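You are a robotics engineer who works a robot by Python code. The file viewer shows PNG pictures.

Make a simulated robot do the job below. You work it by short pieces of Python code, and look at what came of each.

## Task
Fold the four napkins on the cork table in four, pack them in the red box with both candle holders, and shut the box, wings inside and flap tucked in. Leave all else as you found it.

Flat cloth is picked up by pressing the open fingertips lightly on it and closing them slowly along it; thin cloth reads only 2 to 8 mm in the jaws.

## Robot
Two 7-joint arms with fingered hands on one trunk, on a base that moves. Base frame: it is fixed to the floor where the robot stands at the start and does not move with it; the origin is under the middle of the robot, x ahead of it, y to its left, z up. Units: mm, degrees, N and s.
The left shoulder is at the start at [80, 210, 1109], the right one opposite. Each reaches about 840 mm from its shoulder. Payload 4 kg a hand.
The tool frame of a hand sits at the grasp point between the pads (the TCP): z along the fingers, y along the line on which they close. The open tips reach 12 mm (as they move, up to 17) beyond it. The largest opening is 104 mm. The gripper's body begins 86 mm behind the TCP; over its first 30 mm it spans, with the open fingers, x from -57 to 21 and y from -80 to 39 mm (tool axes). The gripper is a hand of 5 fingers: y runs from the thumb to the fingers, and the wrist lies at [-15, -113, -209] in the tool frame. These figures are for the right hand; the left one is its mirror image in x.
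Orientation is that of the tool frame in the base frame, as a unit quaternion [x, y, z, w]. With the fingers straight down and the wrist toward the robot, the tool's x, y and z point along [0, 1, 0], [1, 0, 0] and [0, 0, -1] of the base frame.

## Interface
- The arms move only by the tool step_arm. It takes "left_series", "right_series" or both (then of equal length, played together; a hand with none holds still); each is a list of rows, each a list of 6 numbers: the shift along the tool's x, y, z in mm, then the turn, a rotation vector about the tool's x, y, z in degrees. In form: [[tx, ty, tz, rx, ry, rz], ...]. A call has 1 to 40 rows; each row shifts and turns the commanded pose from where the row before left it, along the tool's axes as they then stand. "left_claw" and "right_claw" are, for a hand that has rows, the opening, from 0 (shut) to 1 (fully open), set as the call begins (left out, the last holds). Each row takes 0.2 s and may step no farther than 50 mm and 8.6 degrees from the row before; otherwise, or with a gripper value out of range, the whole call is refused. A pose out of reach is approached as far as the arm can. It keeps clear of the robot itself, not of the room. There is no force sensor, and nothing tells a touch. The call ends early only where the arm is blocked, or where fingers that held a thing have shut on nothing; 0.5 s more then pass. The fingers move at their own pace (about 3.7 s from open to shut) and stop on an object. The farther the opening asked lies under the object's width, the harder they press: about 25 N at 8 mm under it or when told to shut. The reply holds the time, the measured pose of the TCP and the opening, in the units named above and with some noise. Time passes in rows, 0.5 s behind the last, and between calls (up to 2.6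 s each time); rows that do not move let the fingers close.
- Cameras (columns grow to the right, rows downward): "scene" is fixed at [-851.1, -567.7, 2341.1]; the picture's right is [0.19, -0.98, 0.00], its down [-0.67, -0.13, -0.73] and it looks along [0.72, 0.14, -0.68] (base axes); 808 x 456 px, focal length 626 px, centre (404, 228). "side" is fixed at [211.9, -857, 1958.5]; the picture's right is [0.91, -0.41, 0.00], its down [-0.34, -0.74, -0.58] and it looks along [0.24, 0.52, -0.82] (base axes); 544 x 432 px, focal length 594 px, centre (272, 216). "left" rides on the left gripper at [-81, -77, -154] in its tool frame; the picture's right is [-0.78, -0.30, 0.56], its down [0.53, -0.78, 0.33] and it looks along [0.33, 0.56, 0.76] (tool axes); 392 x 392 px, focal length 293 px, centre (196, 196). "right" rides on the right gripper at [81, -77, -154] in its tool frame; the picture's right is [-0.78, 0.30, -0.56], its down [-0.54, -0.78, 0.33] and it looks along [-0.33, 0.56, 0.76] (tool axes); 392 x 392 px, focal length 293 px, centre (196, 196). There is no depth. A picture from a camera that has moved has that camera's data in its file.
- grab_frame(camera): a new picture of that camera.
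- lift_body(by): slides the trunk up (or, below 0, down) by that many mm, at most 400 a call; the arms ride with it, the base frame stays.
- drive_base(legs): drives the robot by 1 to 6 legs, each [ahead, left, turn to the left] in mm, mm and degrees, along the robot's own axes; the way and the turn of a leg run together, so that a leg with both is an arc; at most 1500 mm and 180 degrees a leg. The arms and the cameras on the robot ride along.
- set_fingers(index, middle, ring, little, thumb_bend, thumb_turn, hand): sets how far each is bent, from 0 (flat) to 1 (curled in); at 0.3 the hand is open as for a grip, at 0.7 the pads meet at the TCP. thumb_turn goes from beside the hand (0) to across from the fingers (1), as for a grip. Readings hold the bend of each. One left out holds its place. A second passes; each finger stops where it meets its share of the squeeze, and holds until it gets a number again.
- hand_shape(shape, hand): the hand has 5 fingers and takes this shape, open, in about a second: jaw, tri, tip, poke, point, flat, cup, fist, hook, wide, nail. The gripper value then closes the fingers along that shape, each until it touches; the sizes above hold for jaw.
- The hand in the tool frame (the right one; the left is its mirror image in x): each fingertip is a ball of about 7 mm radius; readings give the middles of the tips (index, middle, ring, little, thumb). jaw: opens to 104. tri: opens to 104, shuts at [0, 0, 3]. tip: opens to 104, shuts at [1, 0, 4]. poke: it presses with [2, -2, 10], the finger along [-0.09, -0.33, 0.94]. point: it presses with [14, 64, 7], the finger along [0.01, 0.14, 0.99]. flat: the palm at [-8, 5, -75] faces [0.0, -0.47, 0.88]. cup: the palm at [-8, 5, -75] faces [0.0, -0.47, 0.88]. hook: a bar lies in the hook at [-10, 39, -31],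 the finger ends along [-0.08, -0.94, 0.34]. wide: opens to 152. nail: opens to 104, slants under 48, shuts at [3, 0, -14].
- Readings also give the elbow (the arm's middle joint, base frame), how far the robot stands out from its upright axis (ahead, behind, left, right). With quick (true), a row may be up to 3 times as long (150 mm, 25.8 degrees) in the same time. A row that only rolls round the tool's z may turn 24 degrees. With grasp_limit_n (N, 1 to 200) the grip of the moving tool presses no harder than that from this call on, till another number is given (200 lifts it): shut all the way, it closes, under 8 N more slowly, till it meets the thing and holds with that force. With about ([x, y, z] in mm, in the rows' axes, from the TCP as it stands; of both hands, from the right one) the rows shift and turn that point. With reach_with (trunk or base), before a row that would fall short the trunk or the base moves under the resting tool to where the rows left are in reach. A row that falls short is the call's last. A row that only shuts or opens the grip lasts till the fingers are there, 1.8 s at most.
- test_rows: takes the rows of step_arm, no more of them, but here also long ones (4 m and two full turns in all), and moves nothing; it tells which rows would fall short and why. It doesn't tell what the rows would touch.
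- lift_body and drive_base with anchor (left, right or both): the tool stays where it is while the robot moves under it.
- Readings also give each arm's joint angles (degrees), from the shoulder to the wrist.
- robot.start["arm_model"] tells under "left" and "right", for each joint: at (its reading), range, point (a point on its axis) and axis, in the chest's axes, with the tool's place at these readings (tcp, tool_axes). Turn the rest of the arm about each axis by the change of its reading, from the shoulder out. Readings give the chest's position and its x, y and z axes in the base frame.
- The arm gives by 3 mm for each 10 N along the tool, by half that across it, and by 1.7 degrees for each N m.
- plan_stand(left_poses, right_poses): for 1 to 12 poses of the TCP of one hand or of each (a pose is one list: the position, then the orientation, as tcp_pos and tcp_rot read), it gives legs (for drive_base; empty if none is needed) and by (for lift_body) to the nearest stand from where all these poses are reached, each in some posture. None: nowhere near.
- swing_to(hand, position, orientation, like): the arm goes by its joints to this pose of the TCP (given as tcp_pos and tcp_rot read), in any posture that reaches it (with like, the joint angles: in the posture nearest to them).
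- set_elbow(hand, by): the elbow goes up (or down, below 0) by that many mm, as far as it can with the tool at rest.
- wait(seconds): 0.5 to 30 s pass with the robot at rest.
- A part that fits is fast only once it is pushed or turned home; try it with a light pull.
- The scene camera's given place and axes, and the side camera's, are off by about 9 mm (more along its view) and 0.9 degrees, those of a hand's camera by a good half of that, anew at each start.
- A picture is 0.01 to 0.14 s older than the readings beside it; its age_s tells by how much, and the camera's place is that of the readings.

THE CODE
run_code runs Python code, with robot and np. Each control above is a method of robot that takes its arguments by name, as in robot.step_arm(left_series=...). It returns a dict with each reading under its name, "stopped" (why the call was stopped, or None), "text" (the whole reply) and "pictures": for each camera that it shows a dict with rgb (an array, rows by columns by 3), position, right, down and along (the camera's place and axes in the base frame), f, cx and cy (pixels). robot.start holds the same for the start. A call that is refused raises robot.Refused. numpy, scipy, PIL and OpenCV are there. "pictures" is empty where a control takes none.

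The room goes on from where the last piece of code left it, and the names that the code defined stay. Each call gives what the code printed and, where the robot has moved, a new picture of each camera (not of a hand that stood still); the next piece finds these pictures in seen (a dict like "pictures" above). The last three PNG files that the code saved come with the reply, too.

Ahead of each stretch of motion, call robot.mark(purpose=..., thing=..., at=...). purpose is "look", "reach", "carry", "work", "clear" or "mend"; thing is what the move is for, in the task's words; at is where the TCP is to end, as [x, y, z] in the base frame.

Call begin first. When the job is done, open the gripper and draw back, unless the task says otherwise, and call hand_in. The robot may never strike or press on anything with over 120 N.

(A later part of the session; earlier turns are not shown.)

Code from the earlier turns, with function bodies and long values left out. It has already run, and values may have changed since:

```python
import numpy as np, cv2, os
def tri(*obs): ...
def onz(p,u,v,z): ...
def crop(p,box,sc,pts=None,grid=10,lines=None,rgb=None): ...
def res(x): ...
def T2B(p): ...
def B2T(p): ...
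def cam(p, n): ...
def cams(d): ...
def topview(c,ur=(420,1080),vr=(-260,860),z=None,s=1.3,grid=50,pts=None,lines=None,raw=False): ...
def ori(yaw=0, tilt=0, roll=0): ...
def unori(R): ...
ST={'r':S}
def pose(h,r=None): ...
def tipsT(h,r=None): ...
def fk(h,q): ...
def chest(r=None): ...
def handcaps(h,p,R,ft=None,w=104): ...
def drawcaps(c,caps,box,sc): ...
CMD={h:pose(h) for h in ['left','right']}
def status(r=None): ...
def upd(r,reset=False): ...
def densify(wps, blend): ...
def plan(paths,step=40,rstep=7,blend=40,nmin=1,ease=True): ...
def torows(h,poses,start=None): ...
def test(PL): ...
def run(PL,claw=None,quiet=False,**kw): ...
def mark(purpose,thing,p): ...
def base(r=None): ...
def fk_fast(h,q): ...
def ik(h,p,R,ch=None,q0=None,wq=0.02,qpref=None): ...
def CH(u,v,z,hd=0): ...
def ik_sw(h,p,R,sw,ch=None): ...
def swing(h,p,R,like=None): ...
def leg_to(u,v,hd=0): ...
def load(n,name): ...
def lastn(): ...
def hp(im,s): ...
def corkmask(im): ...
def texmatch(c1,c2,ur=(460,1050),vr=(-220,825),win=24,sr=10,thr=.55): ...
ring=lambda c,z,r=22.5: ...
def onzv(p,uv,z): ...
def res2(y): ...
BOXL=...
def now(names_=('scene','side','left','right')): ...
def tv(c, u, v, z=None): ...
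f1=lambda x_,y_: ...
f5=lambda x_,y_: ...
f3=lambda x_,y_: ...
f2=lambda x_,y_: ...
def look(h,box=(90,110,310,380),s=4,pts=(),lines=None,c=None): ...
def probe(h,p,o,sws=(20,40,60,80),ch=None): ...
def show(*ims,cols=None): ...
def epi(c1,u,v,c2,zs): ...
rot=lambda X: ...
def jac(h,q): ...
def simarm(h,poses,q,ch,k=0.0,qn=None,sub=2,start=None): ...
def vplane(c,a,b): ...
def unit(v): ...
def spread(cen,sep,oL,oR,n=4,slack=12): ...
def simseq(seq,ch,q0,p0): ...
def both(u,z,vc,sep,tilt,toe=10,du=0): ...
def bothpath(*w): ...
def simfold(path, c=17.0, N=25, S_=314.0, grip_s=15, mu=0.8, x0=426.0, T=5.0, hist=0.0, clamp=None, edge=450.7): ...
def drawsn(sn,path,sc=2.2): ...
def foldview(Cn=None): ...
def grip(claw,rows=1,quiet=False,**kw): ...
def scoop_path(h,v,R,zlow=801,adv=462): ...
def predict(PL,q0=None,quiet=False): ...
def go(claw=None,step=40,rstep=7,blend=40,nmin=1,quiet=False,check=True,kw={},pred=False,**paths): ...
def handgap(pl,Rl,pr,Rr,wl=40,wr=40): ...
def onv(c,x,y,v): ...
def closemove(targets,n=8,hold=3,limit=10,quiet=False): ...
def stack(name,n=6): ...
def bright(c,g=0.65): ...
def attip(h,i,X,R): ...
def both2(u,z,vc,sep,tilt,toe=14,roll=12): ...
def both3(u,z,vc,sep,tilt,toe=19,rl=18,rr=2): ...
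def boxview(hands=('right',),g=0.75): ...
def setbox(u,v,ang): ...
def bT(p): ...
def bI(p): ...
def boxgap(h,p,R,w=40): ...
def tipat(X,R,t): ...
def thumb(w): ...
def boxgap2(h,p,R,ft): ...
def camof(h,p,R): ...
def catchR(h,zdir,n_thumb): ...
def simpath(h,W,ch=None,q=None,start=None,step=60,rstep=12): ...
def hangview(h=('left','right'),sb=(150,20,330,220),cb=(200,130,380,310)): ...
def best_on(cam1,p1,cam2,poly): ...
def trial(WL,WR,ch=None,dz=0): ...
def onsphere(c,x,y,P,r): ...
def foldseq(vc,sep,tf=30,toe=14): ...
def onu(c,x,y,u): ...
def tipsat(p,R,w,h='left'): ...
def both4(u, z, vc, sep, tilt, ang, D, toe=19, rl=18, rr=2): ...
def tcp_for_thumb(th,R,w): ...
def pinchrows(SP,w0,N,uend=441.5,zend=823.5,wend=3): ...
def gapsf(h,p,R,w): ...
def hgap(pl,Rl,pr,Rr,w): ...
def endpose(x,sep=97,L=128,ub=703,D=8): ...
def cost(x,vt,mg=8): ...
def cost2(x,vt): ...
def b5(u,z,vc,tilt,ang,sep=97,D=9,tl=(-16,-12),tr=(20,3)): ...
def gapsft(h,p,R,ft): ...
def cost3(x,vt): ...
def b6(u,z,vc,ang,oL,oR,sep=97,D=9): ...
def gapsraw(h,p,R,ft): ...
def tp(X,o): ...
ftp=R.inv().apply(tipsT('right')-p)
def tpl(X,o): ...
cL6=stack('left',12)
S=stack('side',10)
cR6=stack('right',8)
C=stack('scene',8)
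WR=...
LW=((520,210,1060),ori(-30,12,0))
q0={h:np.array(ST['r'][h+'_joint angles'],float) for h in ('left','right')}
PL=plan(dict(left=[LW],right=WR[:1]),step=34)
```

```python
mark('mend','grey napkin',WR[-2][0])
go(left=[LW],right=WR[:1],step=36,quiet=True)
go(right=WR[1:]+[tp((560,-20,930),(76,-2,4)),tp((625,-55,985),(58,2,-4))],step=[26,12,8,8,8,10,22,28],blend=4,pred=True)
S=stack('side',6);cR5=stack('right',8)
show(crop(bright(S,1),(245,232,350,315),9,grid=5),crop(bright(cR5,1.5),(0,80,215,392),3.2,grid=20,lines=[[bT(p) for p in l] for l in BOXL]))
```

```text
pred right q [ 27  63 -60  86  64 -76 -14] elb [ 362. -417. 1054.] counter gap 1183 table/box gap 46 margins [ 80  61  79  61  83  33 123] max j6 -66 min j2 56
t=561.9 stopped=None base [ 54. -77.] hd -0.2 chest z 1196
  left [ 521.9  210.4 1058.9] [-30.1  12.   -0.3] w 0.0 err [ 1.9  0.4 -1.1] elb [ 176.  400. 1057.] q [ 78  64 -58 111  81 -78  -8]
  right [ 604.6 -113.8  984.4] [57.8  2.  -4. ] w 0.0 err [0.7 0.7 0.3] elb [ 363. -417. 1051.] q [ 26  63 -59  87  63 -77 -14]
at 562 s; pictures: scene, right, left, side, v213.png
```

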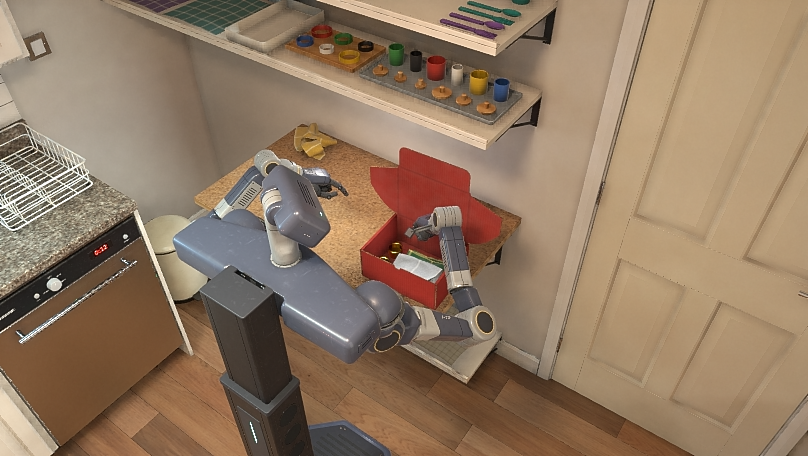

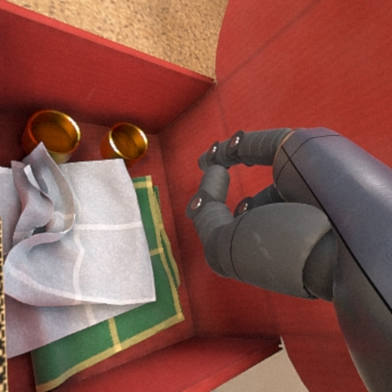

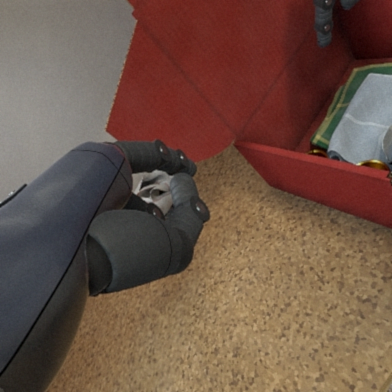

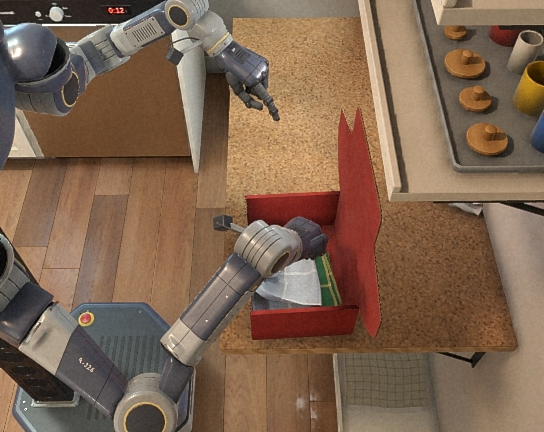

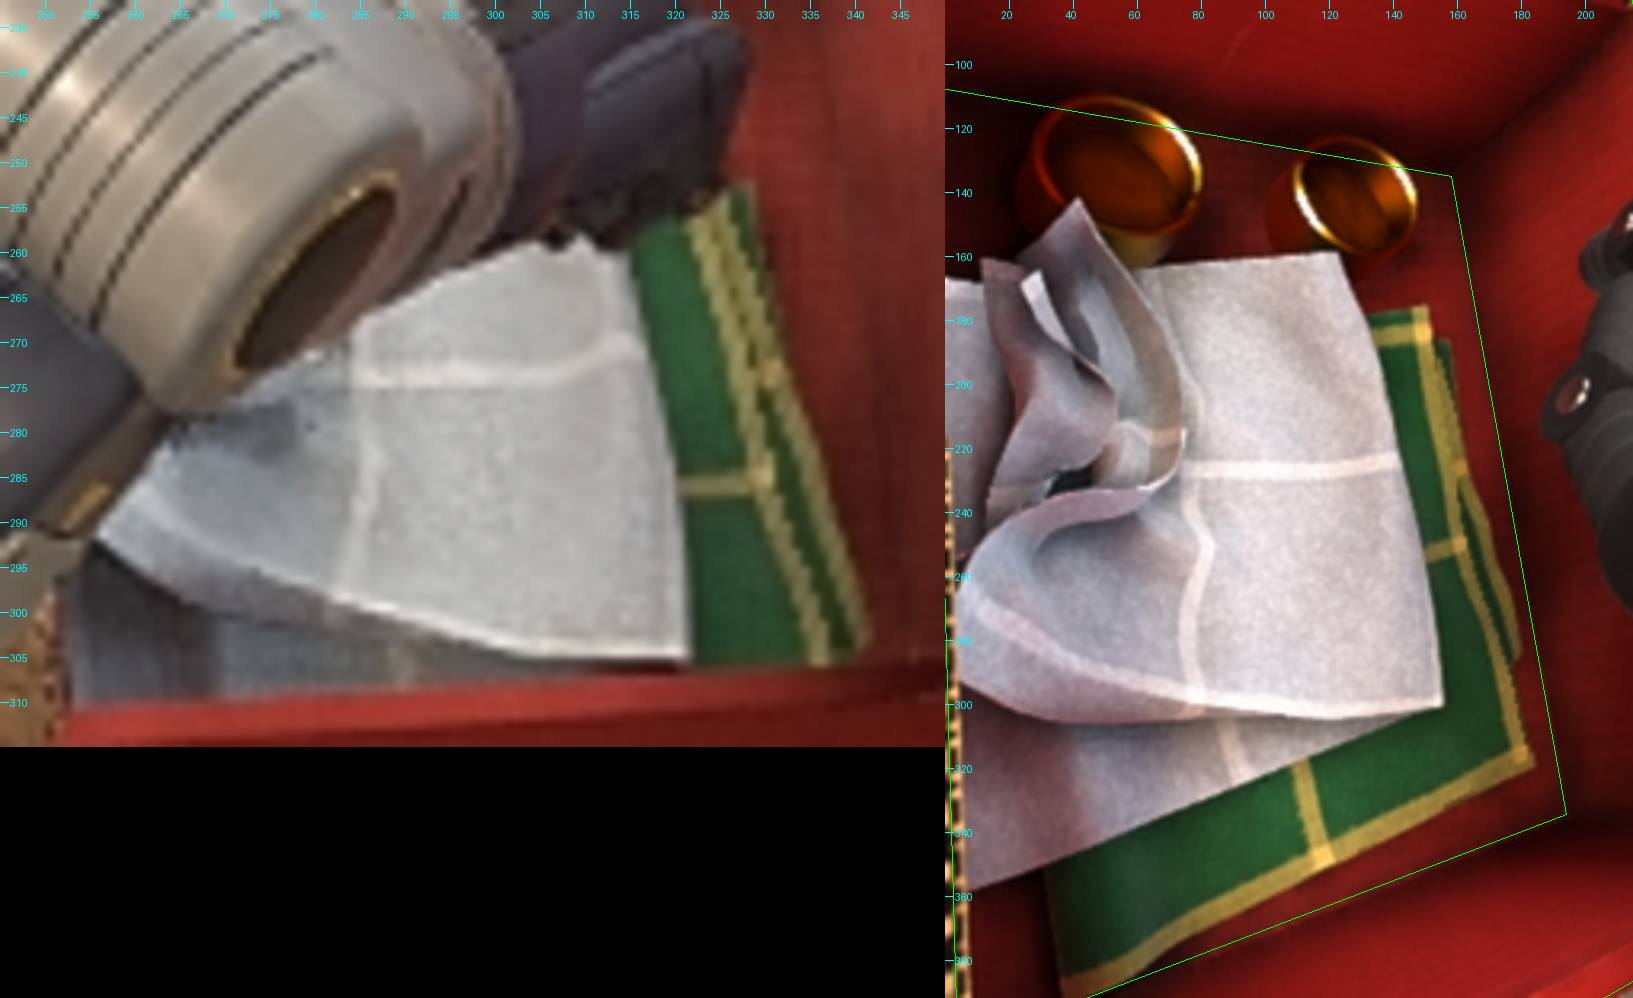

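```python
cR5=stack('right',12);C=stack('scene',8);cL7=stack('left',8)
for z in (835,845,855,865):
    print(z,[onz(cR5,*p,z).round(0)[:2].tolist() for p in [(74,215),(42,142),(62,175),(45,234),(8,262),(53,210),(30,165)]])
show(crop(bright(cR5,1.7),(0,130,130,320),5.2,grid=10),crop(bright(C,1.8),(388,245,448,290),14,grid=5,pts=[onz(cR5,74,215,z) for z in (835,845,855,865)]+[onz(cR5,42,142,z) for z in (845,855,865,875)]),crop(bright(cL7,1.2),(300,60,392,200),5,grid=10))
```

```text
835 [[582.0, -52.0], [555.0, 22.0], [572.0, -11.0], [556.0, -70.0], [528.0, -92.0], [563.0, -47.0], [544.0, -4.0]]
845 [[579.0, -55.0], [553.0, 17.0], [570.0, -15.0], [554.0, -72.0], [527.0, -94.0], [561.0, -50.0], [542.0, -8.0]]
855 [[576.0, -57.0], [550.0, 11.0], [567.0, -19.0], [552.0, -74.0], [526.0, -95.0], [558.0, -53.0], [541.0, -13.0]]
865 [[573.0, -60.0], [548.0, 6.0], [564.0, -24.0], [549.0, -76.0], [524.0, -97.0], [556.0, -56.0], [539.0, -17.0]]
at 562 s; pictures: v214.png
```

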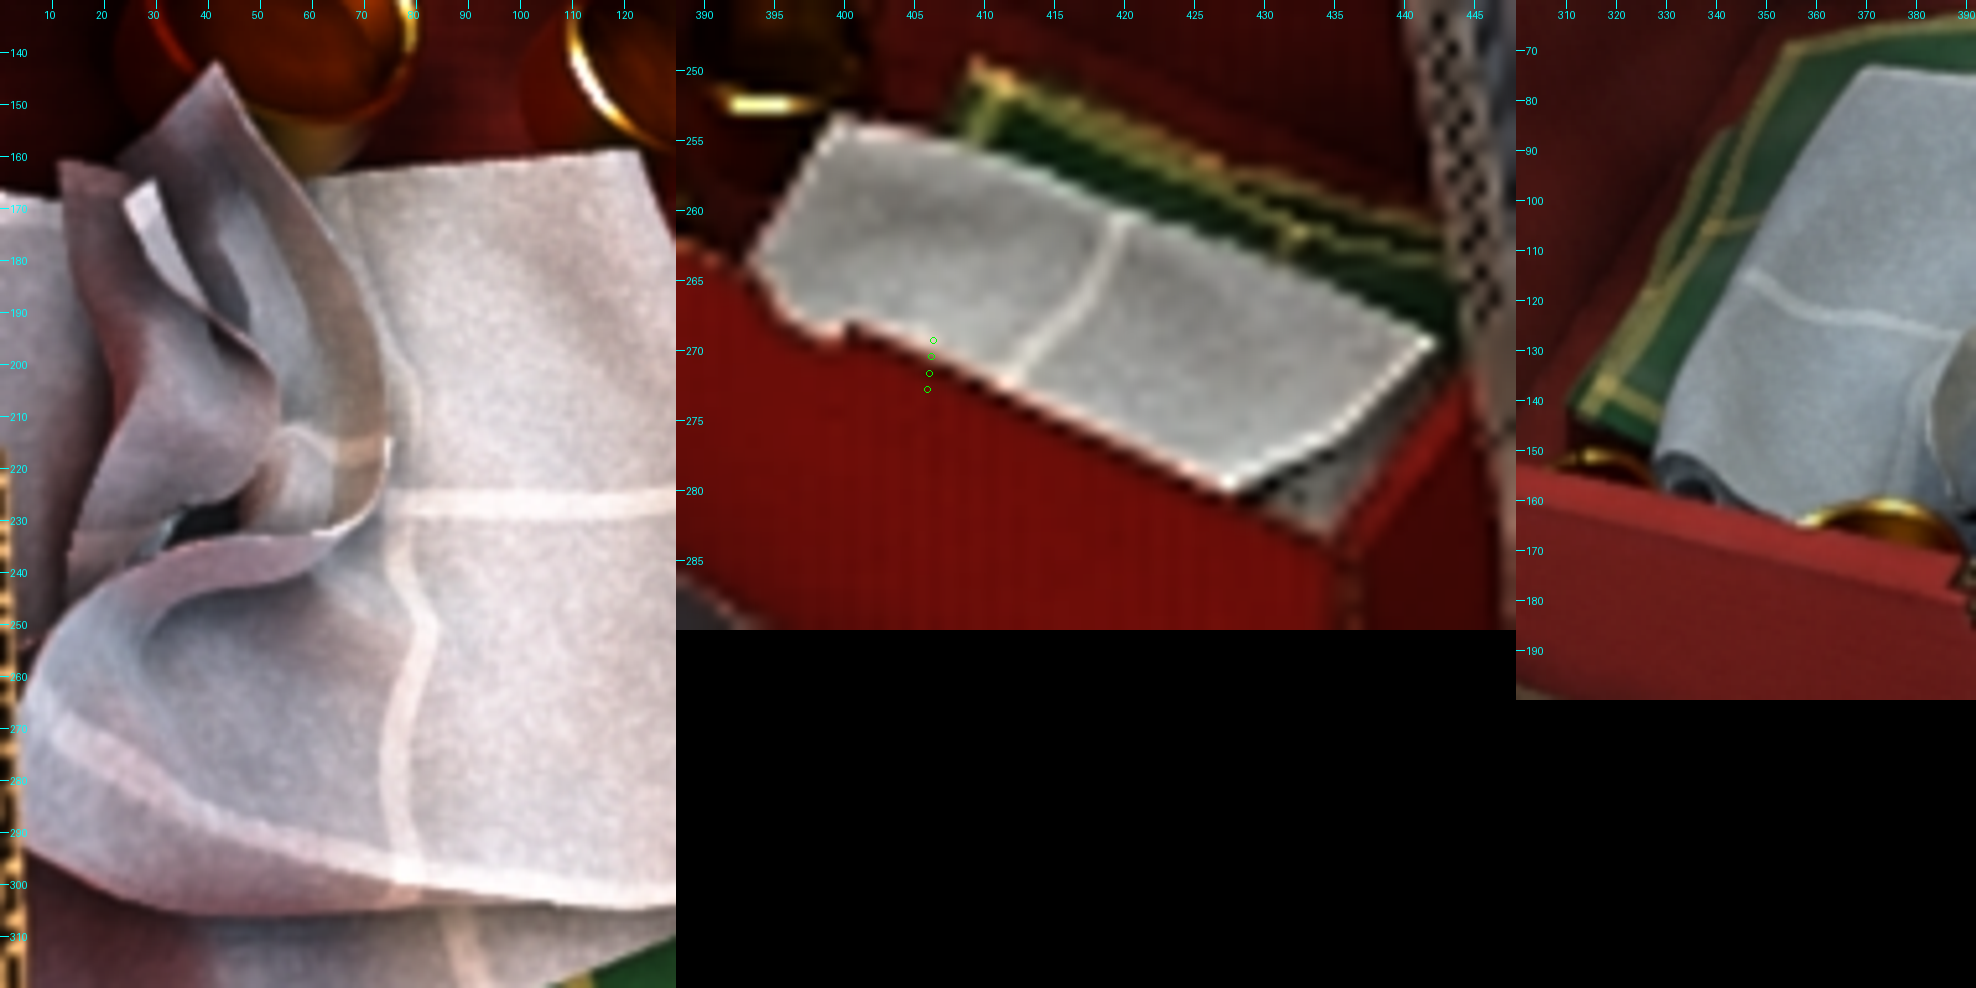

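```python
WR=[tp((606,-54,890),(74,-6,-8)),tp((602,-54,836.5),(77,-8,-8)),tp((572,-54,837),(81,-7,0)),tp((550,-55,839),(86,-5,7)),tp((534,-57,842),(89,-4,11)),tp((535,-57,870),(89,-3,11)),tp((560,-55,930),(76,-2,4)),tp((618,-60,985),(60,2,-4))]
for p,R in WR[:6]: print(p.round(0),gapsft('right',p,R,ftp))
mark('mend','grey napkin',WR[4][0])
go(right=WR,step=[26,12,8,8,8,10,22,28],blend=4,pred=True)
S=stack('side',6);cR5=stack('right',8)
show(crop(bright(S,1),(245,232,350,315),9,grid=5),crop(bright(cR5,1.5),(0,80,215,392),3.2,grid=20,lines=[[bT(p) for p in l] for l in BOXL]))
```

```text
[ 601. -116.  899.] {'front': 53, 'left': 109, 'right': 45, 'back': 62, 'lid': 55, 'floor': 60}
[ 600. -116.  847.] {'front': 47, 'left': 108, 'right': 39, 'back': 53, 'lid': 57, 'floor': 7}
[ 576. -117.  845.] {'front': 35, 'left': 107, 'right': 32, 'back': 68, 'lid': 74, 'floor': 7}
[ 560. -117.  843.] {'front': 25, 'left': 107, 'right': 23, 'back': 78, 'lid': 67, 'floor': 9}
[ 547. -119.  844.] {'front': 12, 'left': 108, 'right': 20, 'back': 87, 'lid': 61, 'floor': 12}
[ 548. -119.  871.] {'front': 13, 'left': 108, 'right': 29, 'back': 87, 'lid': 61, 'floor': 40}
 pred right q [ 29  64 -60  87  66 -76 -16] elb [ 359. -424. 1055.] counter gap 1206 table/box gap 53 margins [ 78  60  78  60  81  30 117] max j6 -70 min j2 55
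t=567.0 stopped=None base [ 54. -77.] hd -0.2 chest z 1196
  left [ 521.9  210.4 1058.9] [-30.1  12.   -0.3] w 0.0 err [ 1.9  0.4 -1.1] elb [ 176.  399. 1058.] q [ 78  64 -58 111  81 -78  -8]
  right [ 598.8 -119.   984.2] [59.8  1.9 -3.9] w 0.0 err [-0.2  1.2  0.1] elb [ 359. -427. 1056.] q [ 28  64 -61  88  66 -76 -15]
at 567 s; pictures: scene, right, side, v215.png
```

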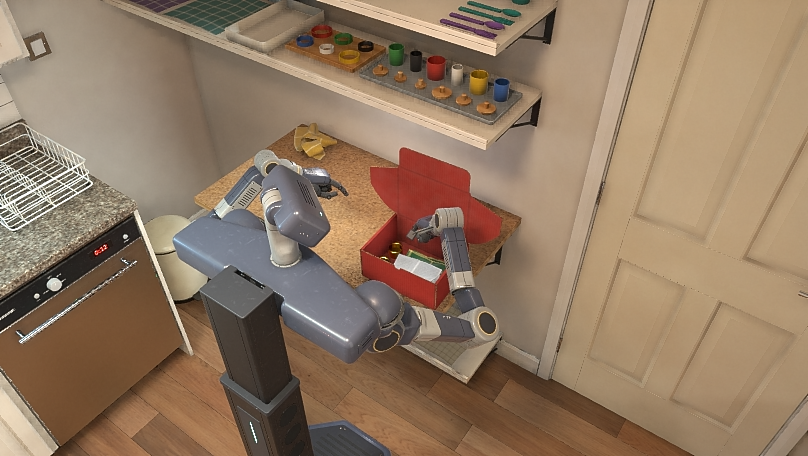

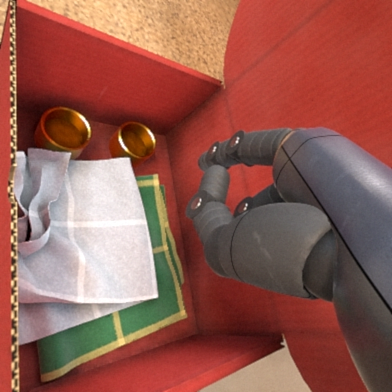

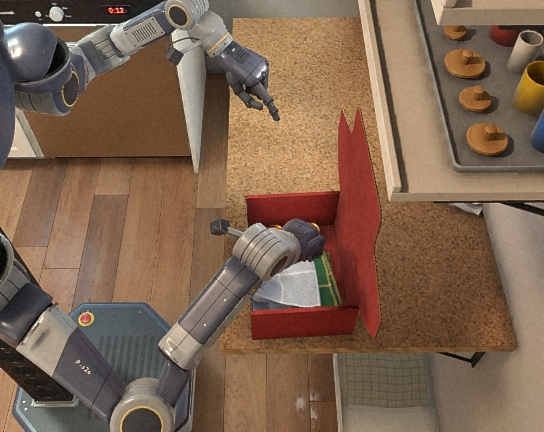

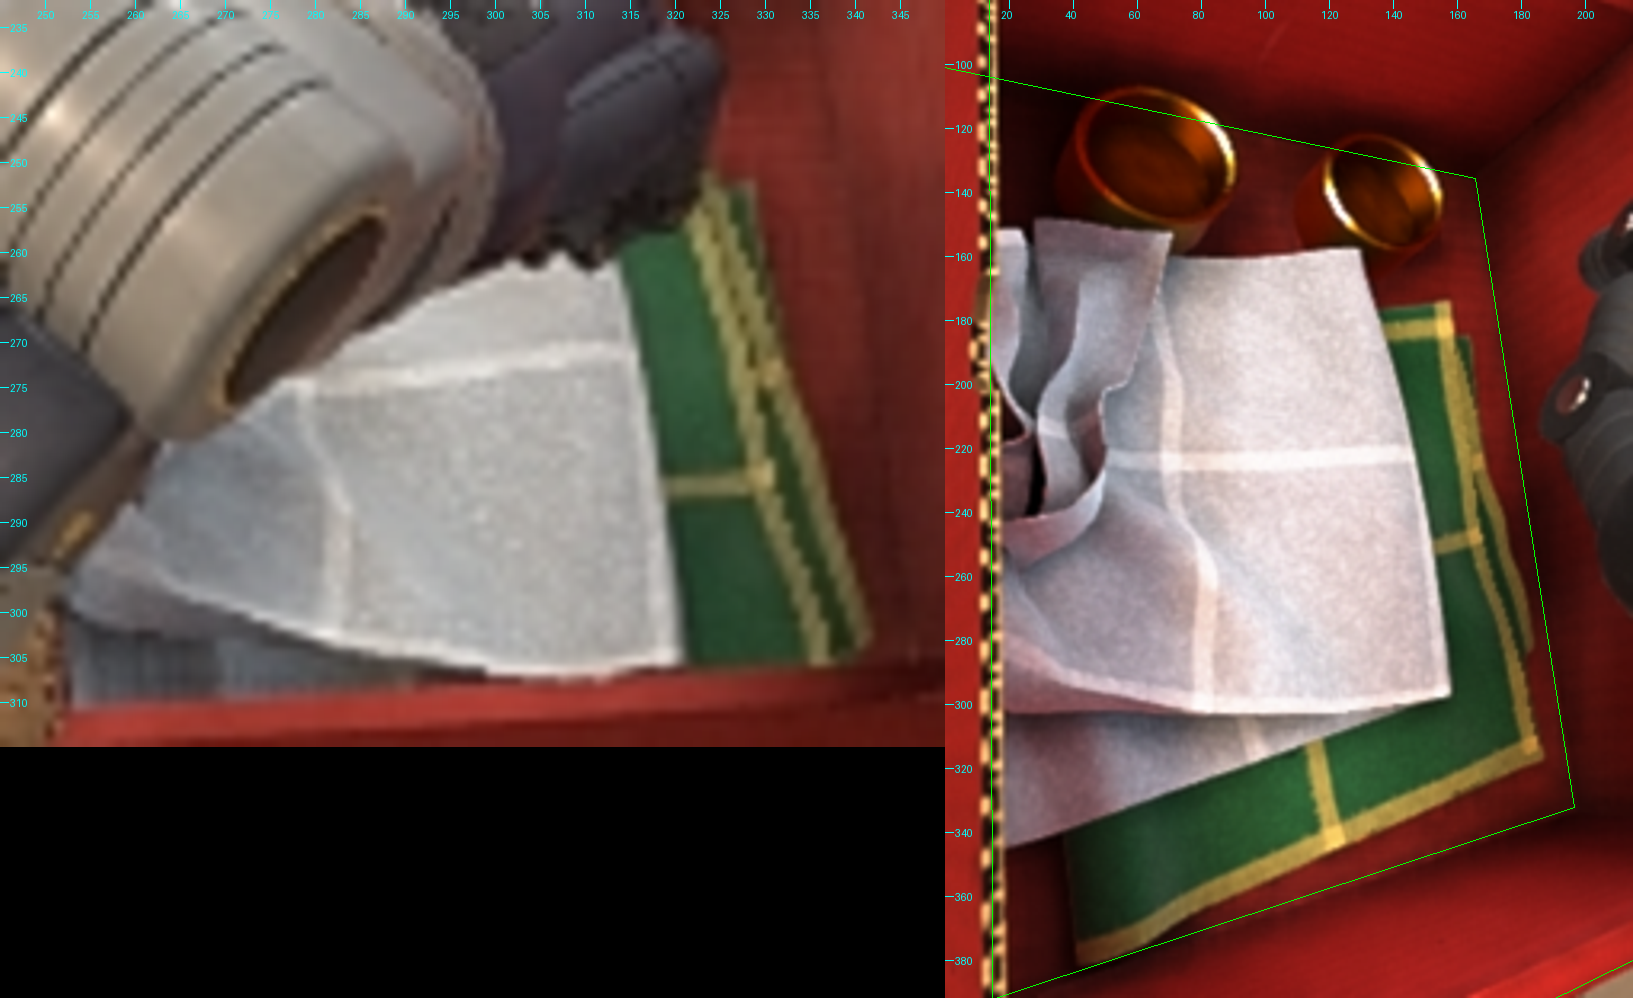

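```python
WR=[tp((603,-52,885),(62,-6,-6)),tp((600,-52,831.8),(62,-8,-8)),tp((622,-54,831.8),(61,-8,-8)),tp((643,-56,831.8),(60,-8,-8)),tp((644,-56,860),(60,-7,-7)),tp((630,-60,985),(58,2,-4))]
for p,R in WR[:6]: print(p.round(0),gapsft('right',p,R,ftp))
mark('mend','grey napkin',WR[3][0])
go(right=WR,step=[26,12,7,7,10,28],blend=3,pred=True)
S=stack('side',6);cR5=stack('right',8)
show(crop(bright(S,1),(245,232,350,315),9,grid=5),crop(bright(cR5,1.5),(0,80,215,392),3.2,grid=20,lines=[[bT(p) for p in l] for l in BOXL]))
```

```text
[ 586. -112.  893.] {'front': 36, 'left': 106, 'right': 49, 'back': 69, 'lid': 66, 'floor': 55}
[ 582. -112.  842.] {'front': 26, 'left': 106, 'right': 42, 'back': 67, 'lid': 72, 'floor': 2}
[ 603. -113.  842.] {'front': 47, 'left': 109, 'right': 41, 'back': 46, 'lid': 52, 'floor': 2}
[ 623. -115.  842.] {'front': 44, 'left': 112, 'right': 39, 'back': 26, 'lid': 33, 'floor': 2}
[ 624. -115.  869.] {'front': 69, 'left': 112, 'right': 42, 'back': 25, 'lid': 27, 'floor': 30}
[ 609. -120.  984.] {'front': 107, 'left': 124, 'right': 102, 'back': 84, 'lid': 46, 'floor': 155}
 pred right q [ 28  64 -60  85  65 -75 -15] elb [ 363. -422. 1059.] counter gap 1210 table/box gap 55 margins [ 78  60  73  60  99  39 152] max j6 -65 min j2 54
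t=571.9 stopped=None base [ 54. -77.] hd -0.2 chest z 1197
  left [ 521.9  210.4 1058.9] [-30.1  12.   -0.3] w 0.0 err [ 1.9  0.4 -1.1] elb [ 175.  398. 1058.] q [ 78  64 -58 111  81 -78  -8]
  right [ 608.7 -118.4  983.8] [58.   1.9 -3.6] w 0.0 err [-0.3  1.2 -0.3] elb [ 363. -423. 1059.] q [ 27  64 -60  86  65 -75 -14]
at 572 s; pictures: scene, right, side, v216.png
```

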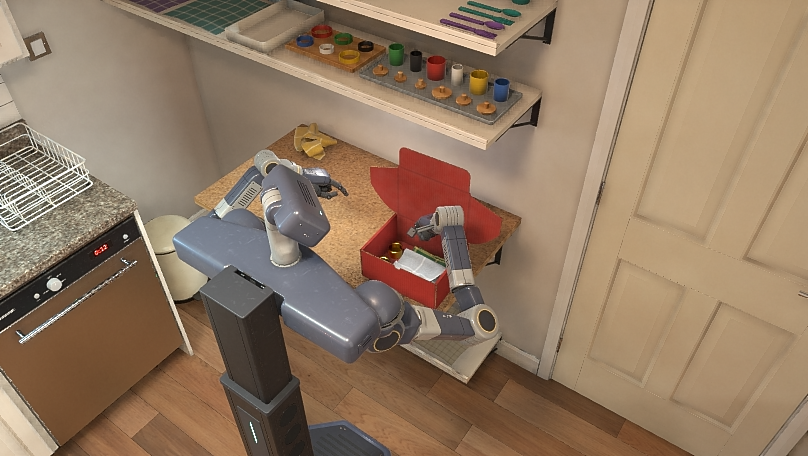

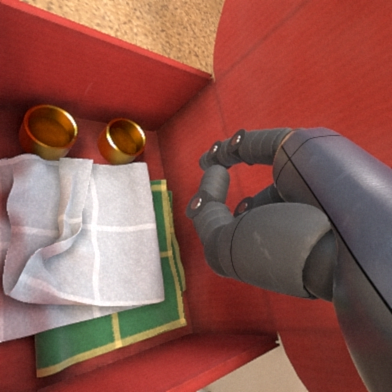

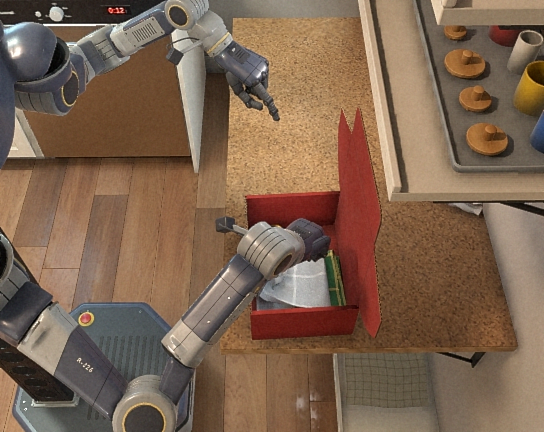

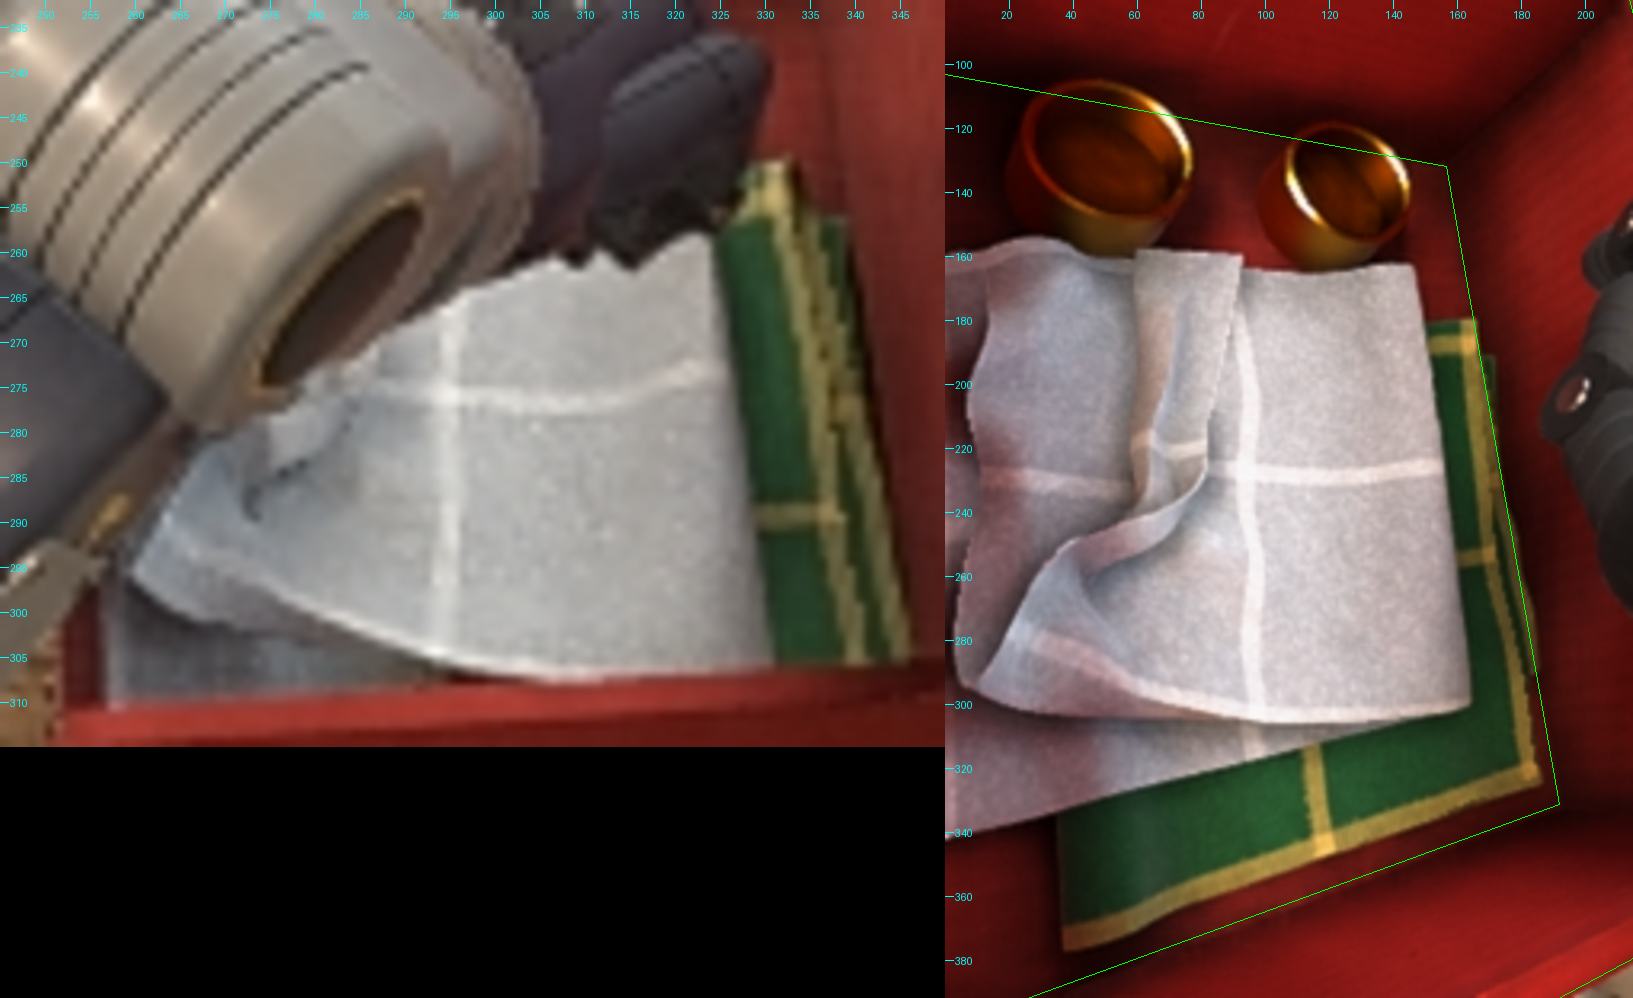

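```python
cR5=stack('right',12);C=stack('scene',8);cL7=stack('left',10);S=stack('side',10)
for z in (830,840,850,860):
    print(z,[onz(cR5,*p,z).round(0)[:2].tolist() for p in [(82,222),(93,160),(87,190),(60,158),(60,217),(70,238),(40,249),(10,294)]])
print(tri((cR5,82,222),(S,287,273)),tri((cR5,95,227),(S,295,276)))
show(crop(bright(cR5,1.7),(0,145,130,320),5.2,grid=10),crop(bright(S,1.6),(255,258,305,312),13,grid=5,pts=[onz(cR5,82,222,z) for z in (830,840,850,860)]),crop(bright(cL7,1.2),(310,60,392,200),6.5,grid=10,pts=[onz(cR5,*p,z) for z in (830,840,850,860) for p in [(82,222),(93,160)]]))
```

```text
830 [[594.0, -62.0], [609.0, 8.0], [601.0, -28.0], [575.0, 5.0], [574.0, -57.0], [582.0, -78.0], [556.0, -87.0], [534.0, -122.0]]
840 [[591.0, -65.0], [605.0, 3.0], [597.0, -32.0], [572.0, 0.0], [571.0, -60.0], [579.0, -80.0], [554.0, -89.0], [533.0, -123.0]]
850 [[587.0, -67.0], [601.0, -2.0], [594.0, -35.0], [570.0, -5.0], [568.0, -63.0], [576.0, -82.0], [552.0, -90.0], [531.0, -123.0]]
860 [[584.0, -70.0], [597.0, -7.0], [590.0, -39.0], [567.0, -10.0], [566.0, -66.0], [573.0, -84.0], [550.0, -92.0], [530.0, -124.0]]
(array([590.6, -64.9, 839.1]), [0.6, 0.6]) (array([607.7, -66.8, 828. ]), [0.1, 0.1])
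at 572 s; pictures: v217.png
```

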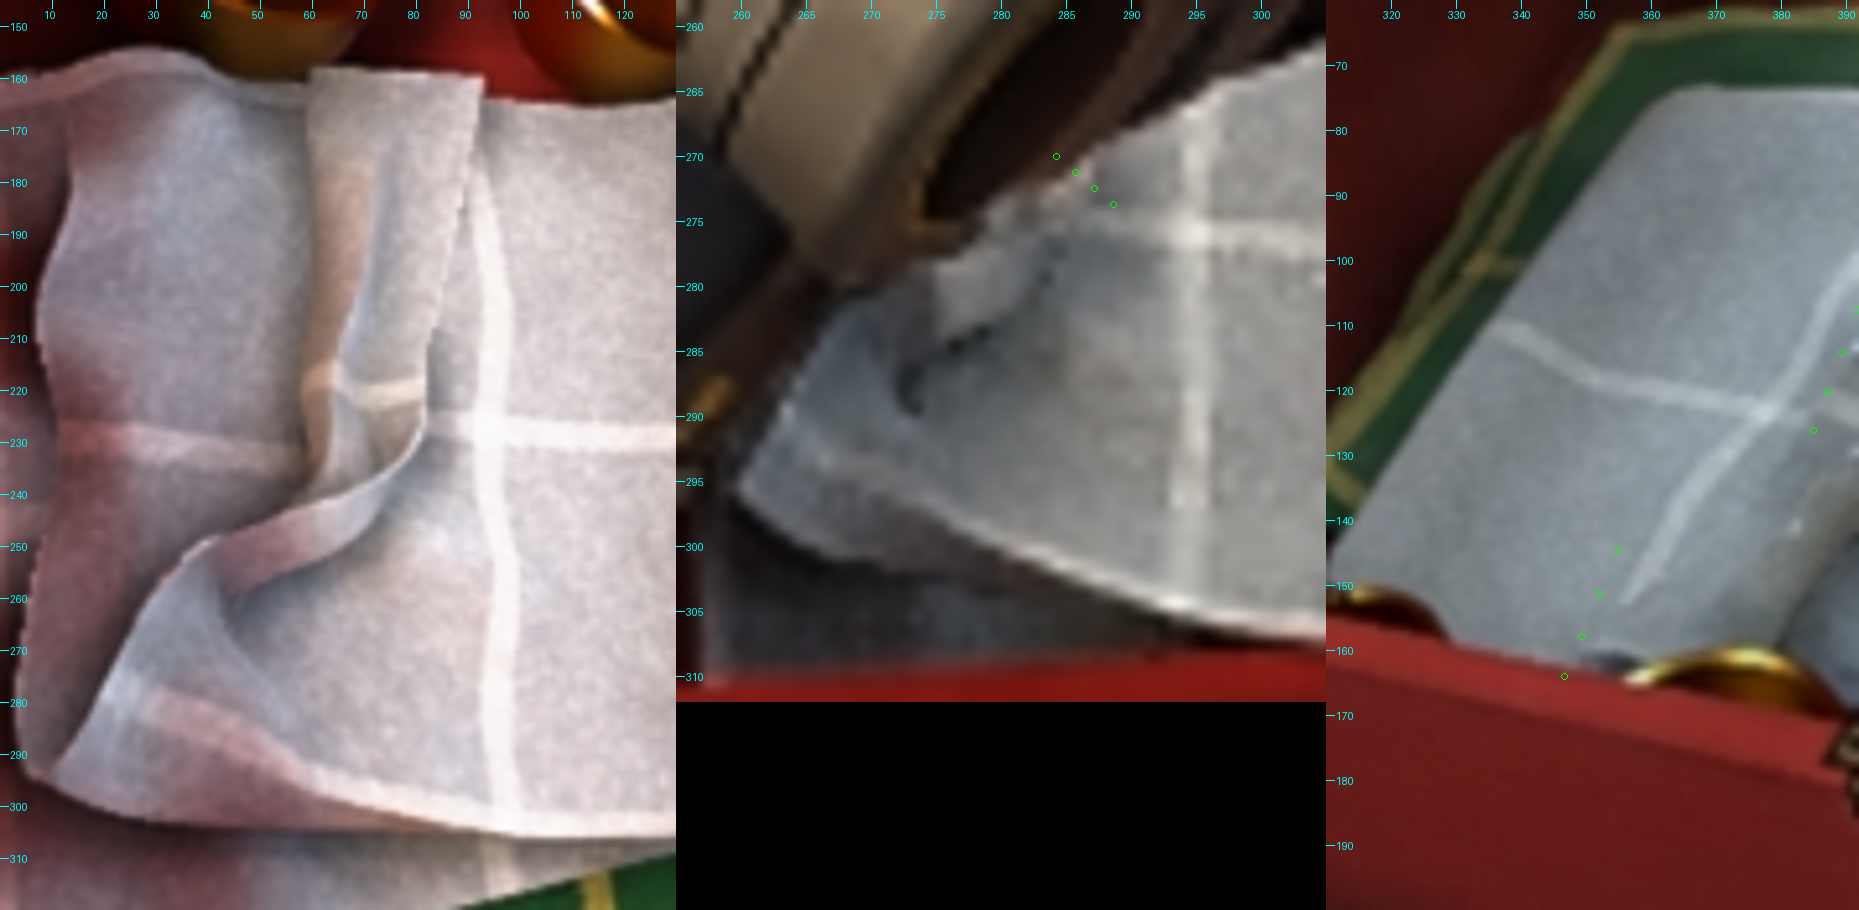

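```python
WR=[tp((618,-46,890),(72,-6,-8)),tp((614,-46,836.5),(76,-8,-9)),tp((585,-47,838),(80,-7,-2)),tp((556,-48,841),(86,-5,7)),tp((529,-50,840),(90,-4,13)),tp((528,-50,866),(90,-3,13)),tp((556,-52,930),(76,-2,5)),tp((628,-60,985),(58,2,-4))]
for p,R in WR[:6]: print(p.round(0),gapsft('right',p,R,ftp))
mark('mend','grey napkin',WR[4][0])
go(right=WR,step=[26,12,8,8,8,10,22,28],blend=4,pred=True)
S=stack('side',6);cR5=stack('right',8)
show(crop(bright(S,1),(245,232,350,315),9,grid=5),crop(bright(cR5,1.5),(0,80,215,392),3.2,grid=20,lines=[[bT(p) for p in l] for l in BOXL]))
```

```text
[ 611. -108.  899.] {'front': 63, 'left': 101, 'right': 52, 'back': 53, 'lid': 44, 'floor': 60}
[ 611. -108.  847.] {'front': 50, 'left': 101, 'right': 44, 'back': 43, 'lid': 47, 'floor': 7}
[ 587. -110.  846.] {'front': 44, 'left': 101, 'right': 38, 'back': 59, 'lid': 64, 'floor': 8}
[ 566. -110.  845.] {'front': 31, 'left': 100, 'right': 28, 'back': 72, 'lid': 61, 'floor': 11}
[ 543. -112.  841.] {'front': 9, 'left': 101, 'right': 20, 'back': 89, 'lid': 55, 'floor': 10}
[ 542. -112.  866.] {'front': 8, 'left': 101, 'right': 36, 'back': 90, 'lid': 57, 'floor': 36}
 pred right q [ 28  65 -62  86  66 -74 -14] elb [ 362. -426. 1063.] counter gap 1203 table/box gap 53 margins [ 78  59  77  59  78  30 117] max j6 -67 min j2 57
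t=577.3 stopped=None base [ 54. -77.] hd -0.2 chest z 1196
  left [ 521.9  210.5 1059.1] [-30.1  12.1  -0.2] w 0.0 err [ 1.9  0.5 -0.9] elb [ 176.  400. 1058.] q [ 78  65 -58 111  81 -78  -8]
  right [ 606.4 -118.3  983.8] [57.8  1.8 -3.9] w 0.0 err [-0.5  1.3 -0.3] elb [ 363. -428. 1063.] q [ 28  66 -62  86  66 -75 -13]
at 577 s; pictures: scene, side, v218.png
```

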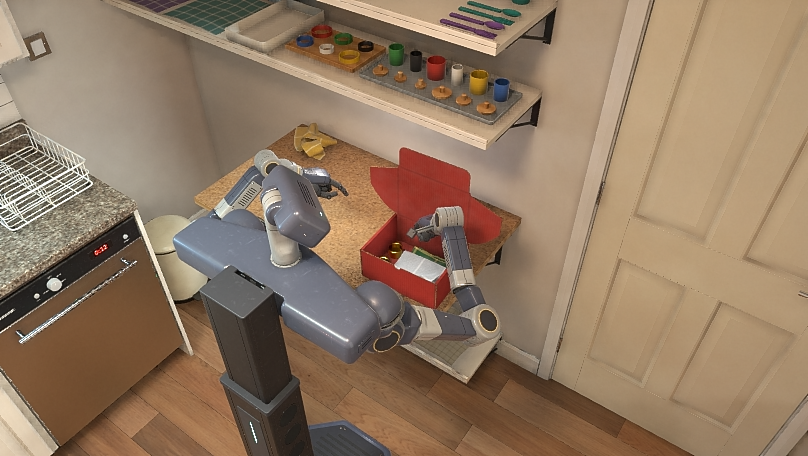

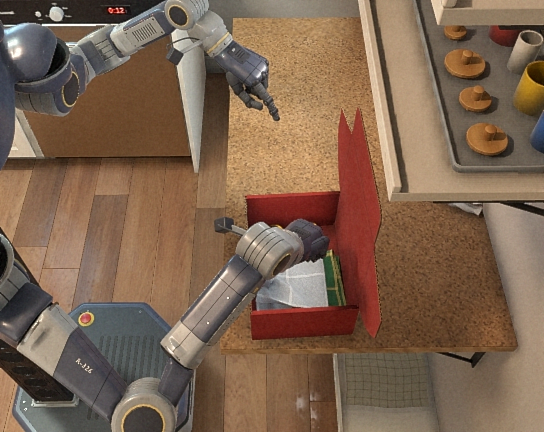

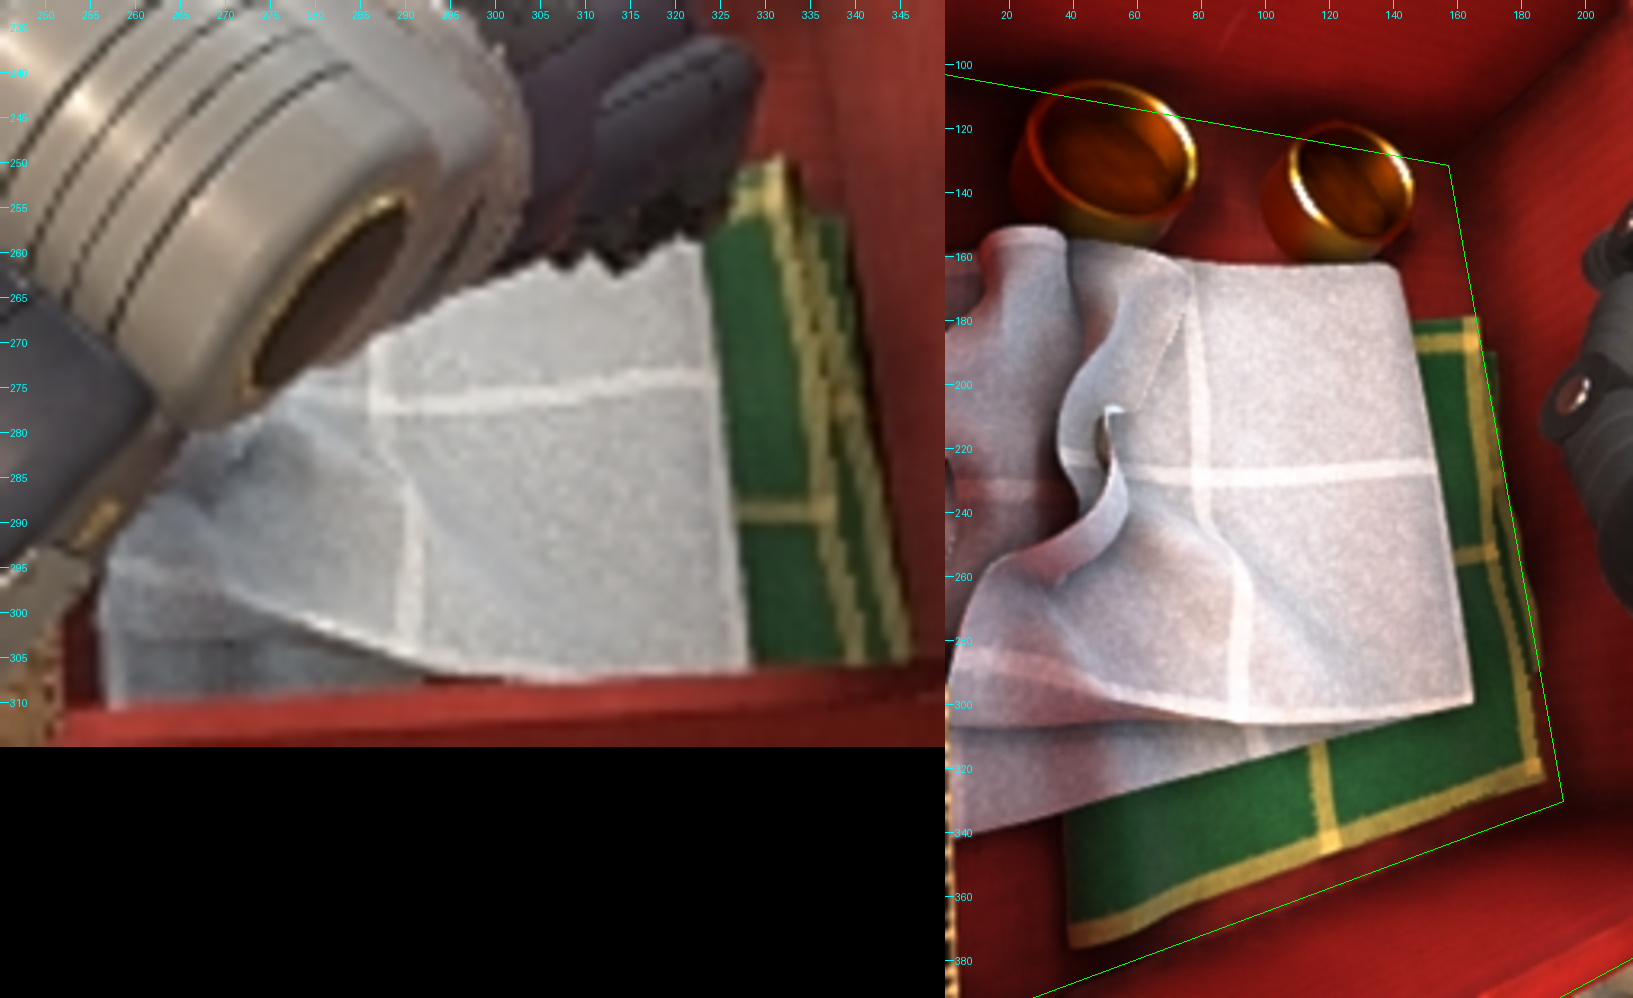

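```python
cR5=stack('right',24);cL7=stack('left',20)
show(crop(bright(cR5,1.9),(0,140,110,290),8,grid=10),crop(bright(cL7,1.2),(335,85,392,185),12,grid=10))
```

```text
at 577 s; pictures: v219.png
```

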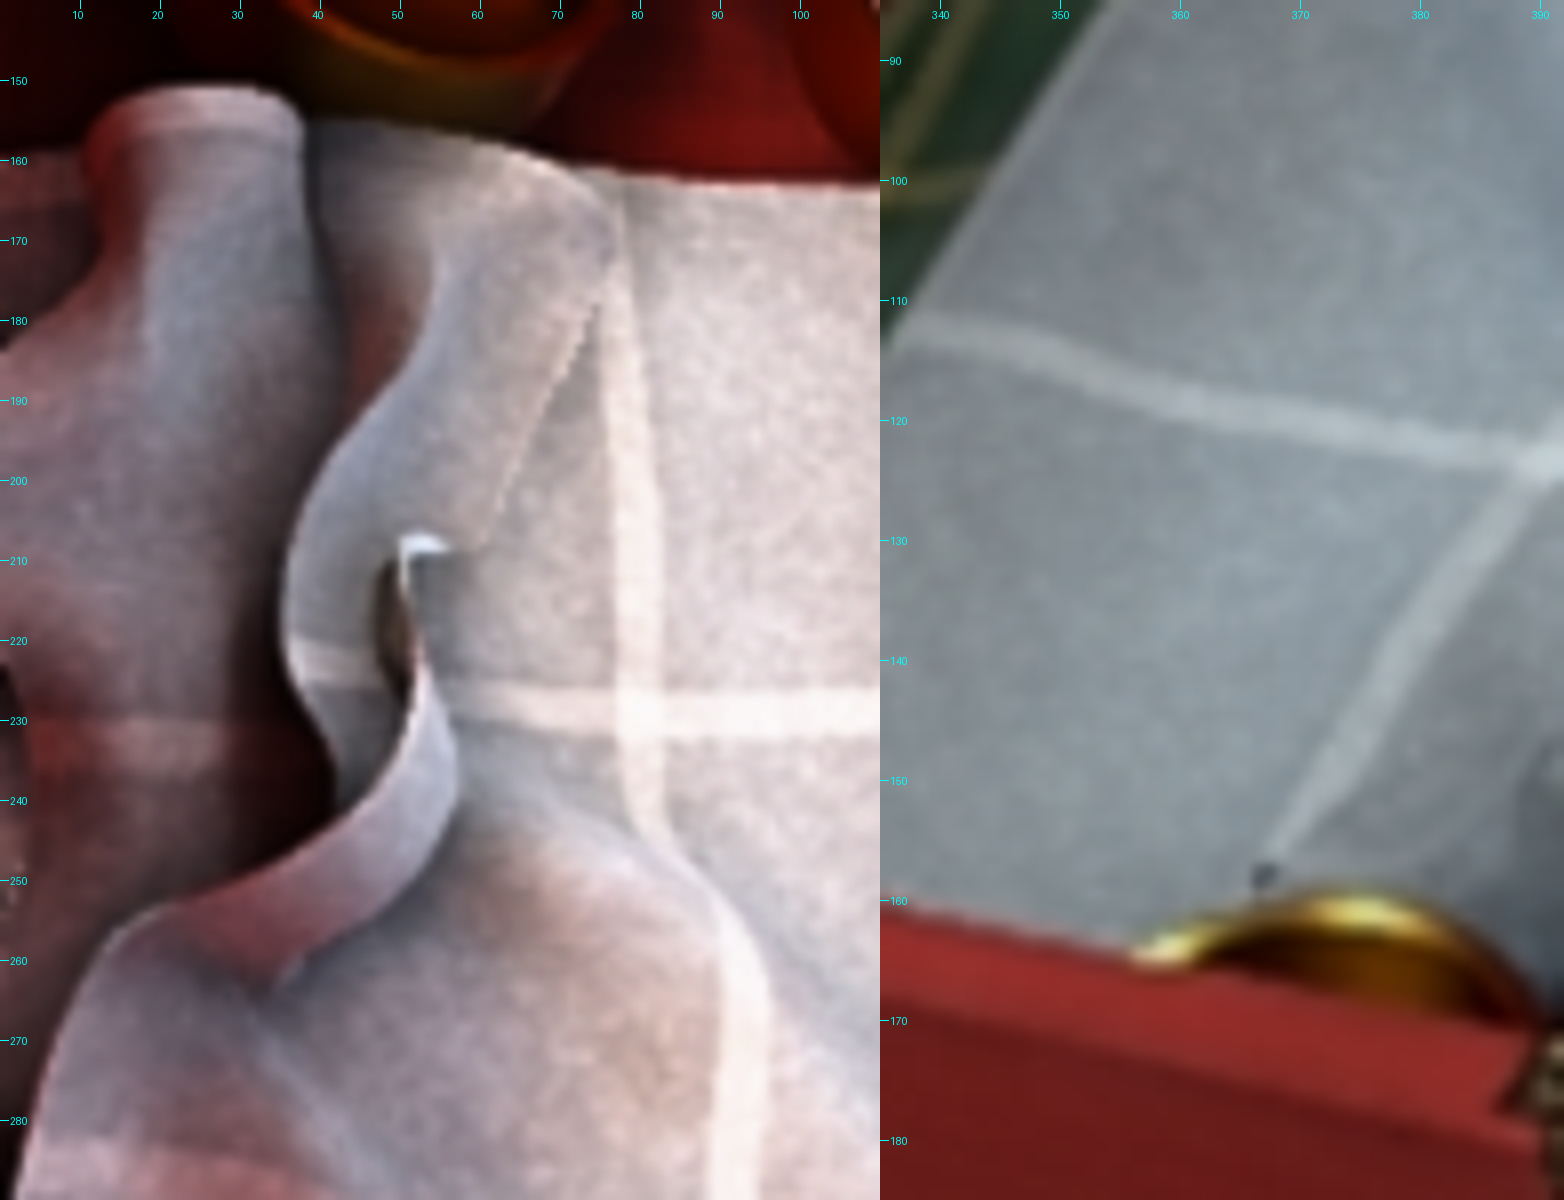

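```python
for p in [(76,175),(60,208),(42,160),(36,215),(52,208),(80,228),(25,152),(141,163),(153,226)]: print(p,onz(cR5,*p,830).round(0),onz(cR5,*p,848).round(0))
R=ori(3,-2,0)
for p,w in (((606,-28,836),26),((594,-28,836),104)):
    print({k:round(v) for k,v in gapsf('right',p,R,w).items()},tipsat(p,R,w,'right').round(1).tolist())
q0={h:np.array(ST['r'][h+'_joint angles'],float) for h in ('left','right')}
simseq([('in',dict(right=[((606,-40,930),ori(10,0,0)),((606,-28,836),R)])),('str',dict(right=[((594,-28,836),R)]))],chest(),q0,dict(CMD));
```

```text
(76, 175) [589. -12. 830.] [583. -20. 848.]
(60, 208) [572. -48. 830.] [567. -54. 848.]
(42, 160) [557.   0. 830.] [553.  -8. 848.]
(36, 215) [552. -56. 830.] [548. -61. 848.]
(52, 208) [565. -49. 830.] [561. -54. 848.]
(80, 228) [590. -68. 830.] [584. -73. 848.]
(25, 152) [542.   6. 830.] [539.  -3. 848.]
(141, 163) [667.  12. 830.] [656.   3. 848.]
(153, 226) [674. -67. 830.] [662. -71. 848.]
{'front': 23, 'left': 43, 'right': 104, 'back': 52, 'lid': 62, 'floor': 0} [[625.5, -21.0, 830.8], [626.4, -37.9, 830.8], [584.9, -29.1, 833.2]]
{'front': 15, 'left': 43, 'right': 105, 'back': 46, 'lid': 73, 'floor': -1} [[652.4, -18.9, 829.4], [653.3, -35.9, 829.4], [534.0, -31.1, 834.6]]
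in       right q [  4  54 -72  73  20 -76  61] elb [ 372 -318 1015] minz 1015 maxv -318 marg [ 79  59  75  58 100  33 111] j6max -73 j2min 54
str      right q [  5  53 -72  76  19 -78  62] elb [ 369 -321 1011] minz 1011 maxv -321 marg [102  71  75  71 145  37 110] j6max -78 j2min 53
at 577 s; pictures: none, as the robot has not moved
```

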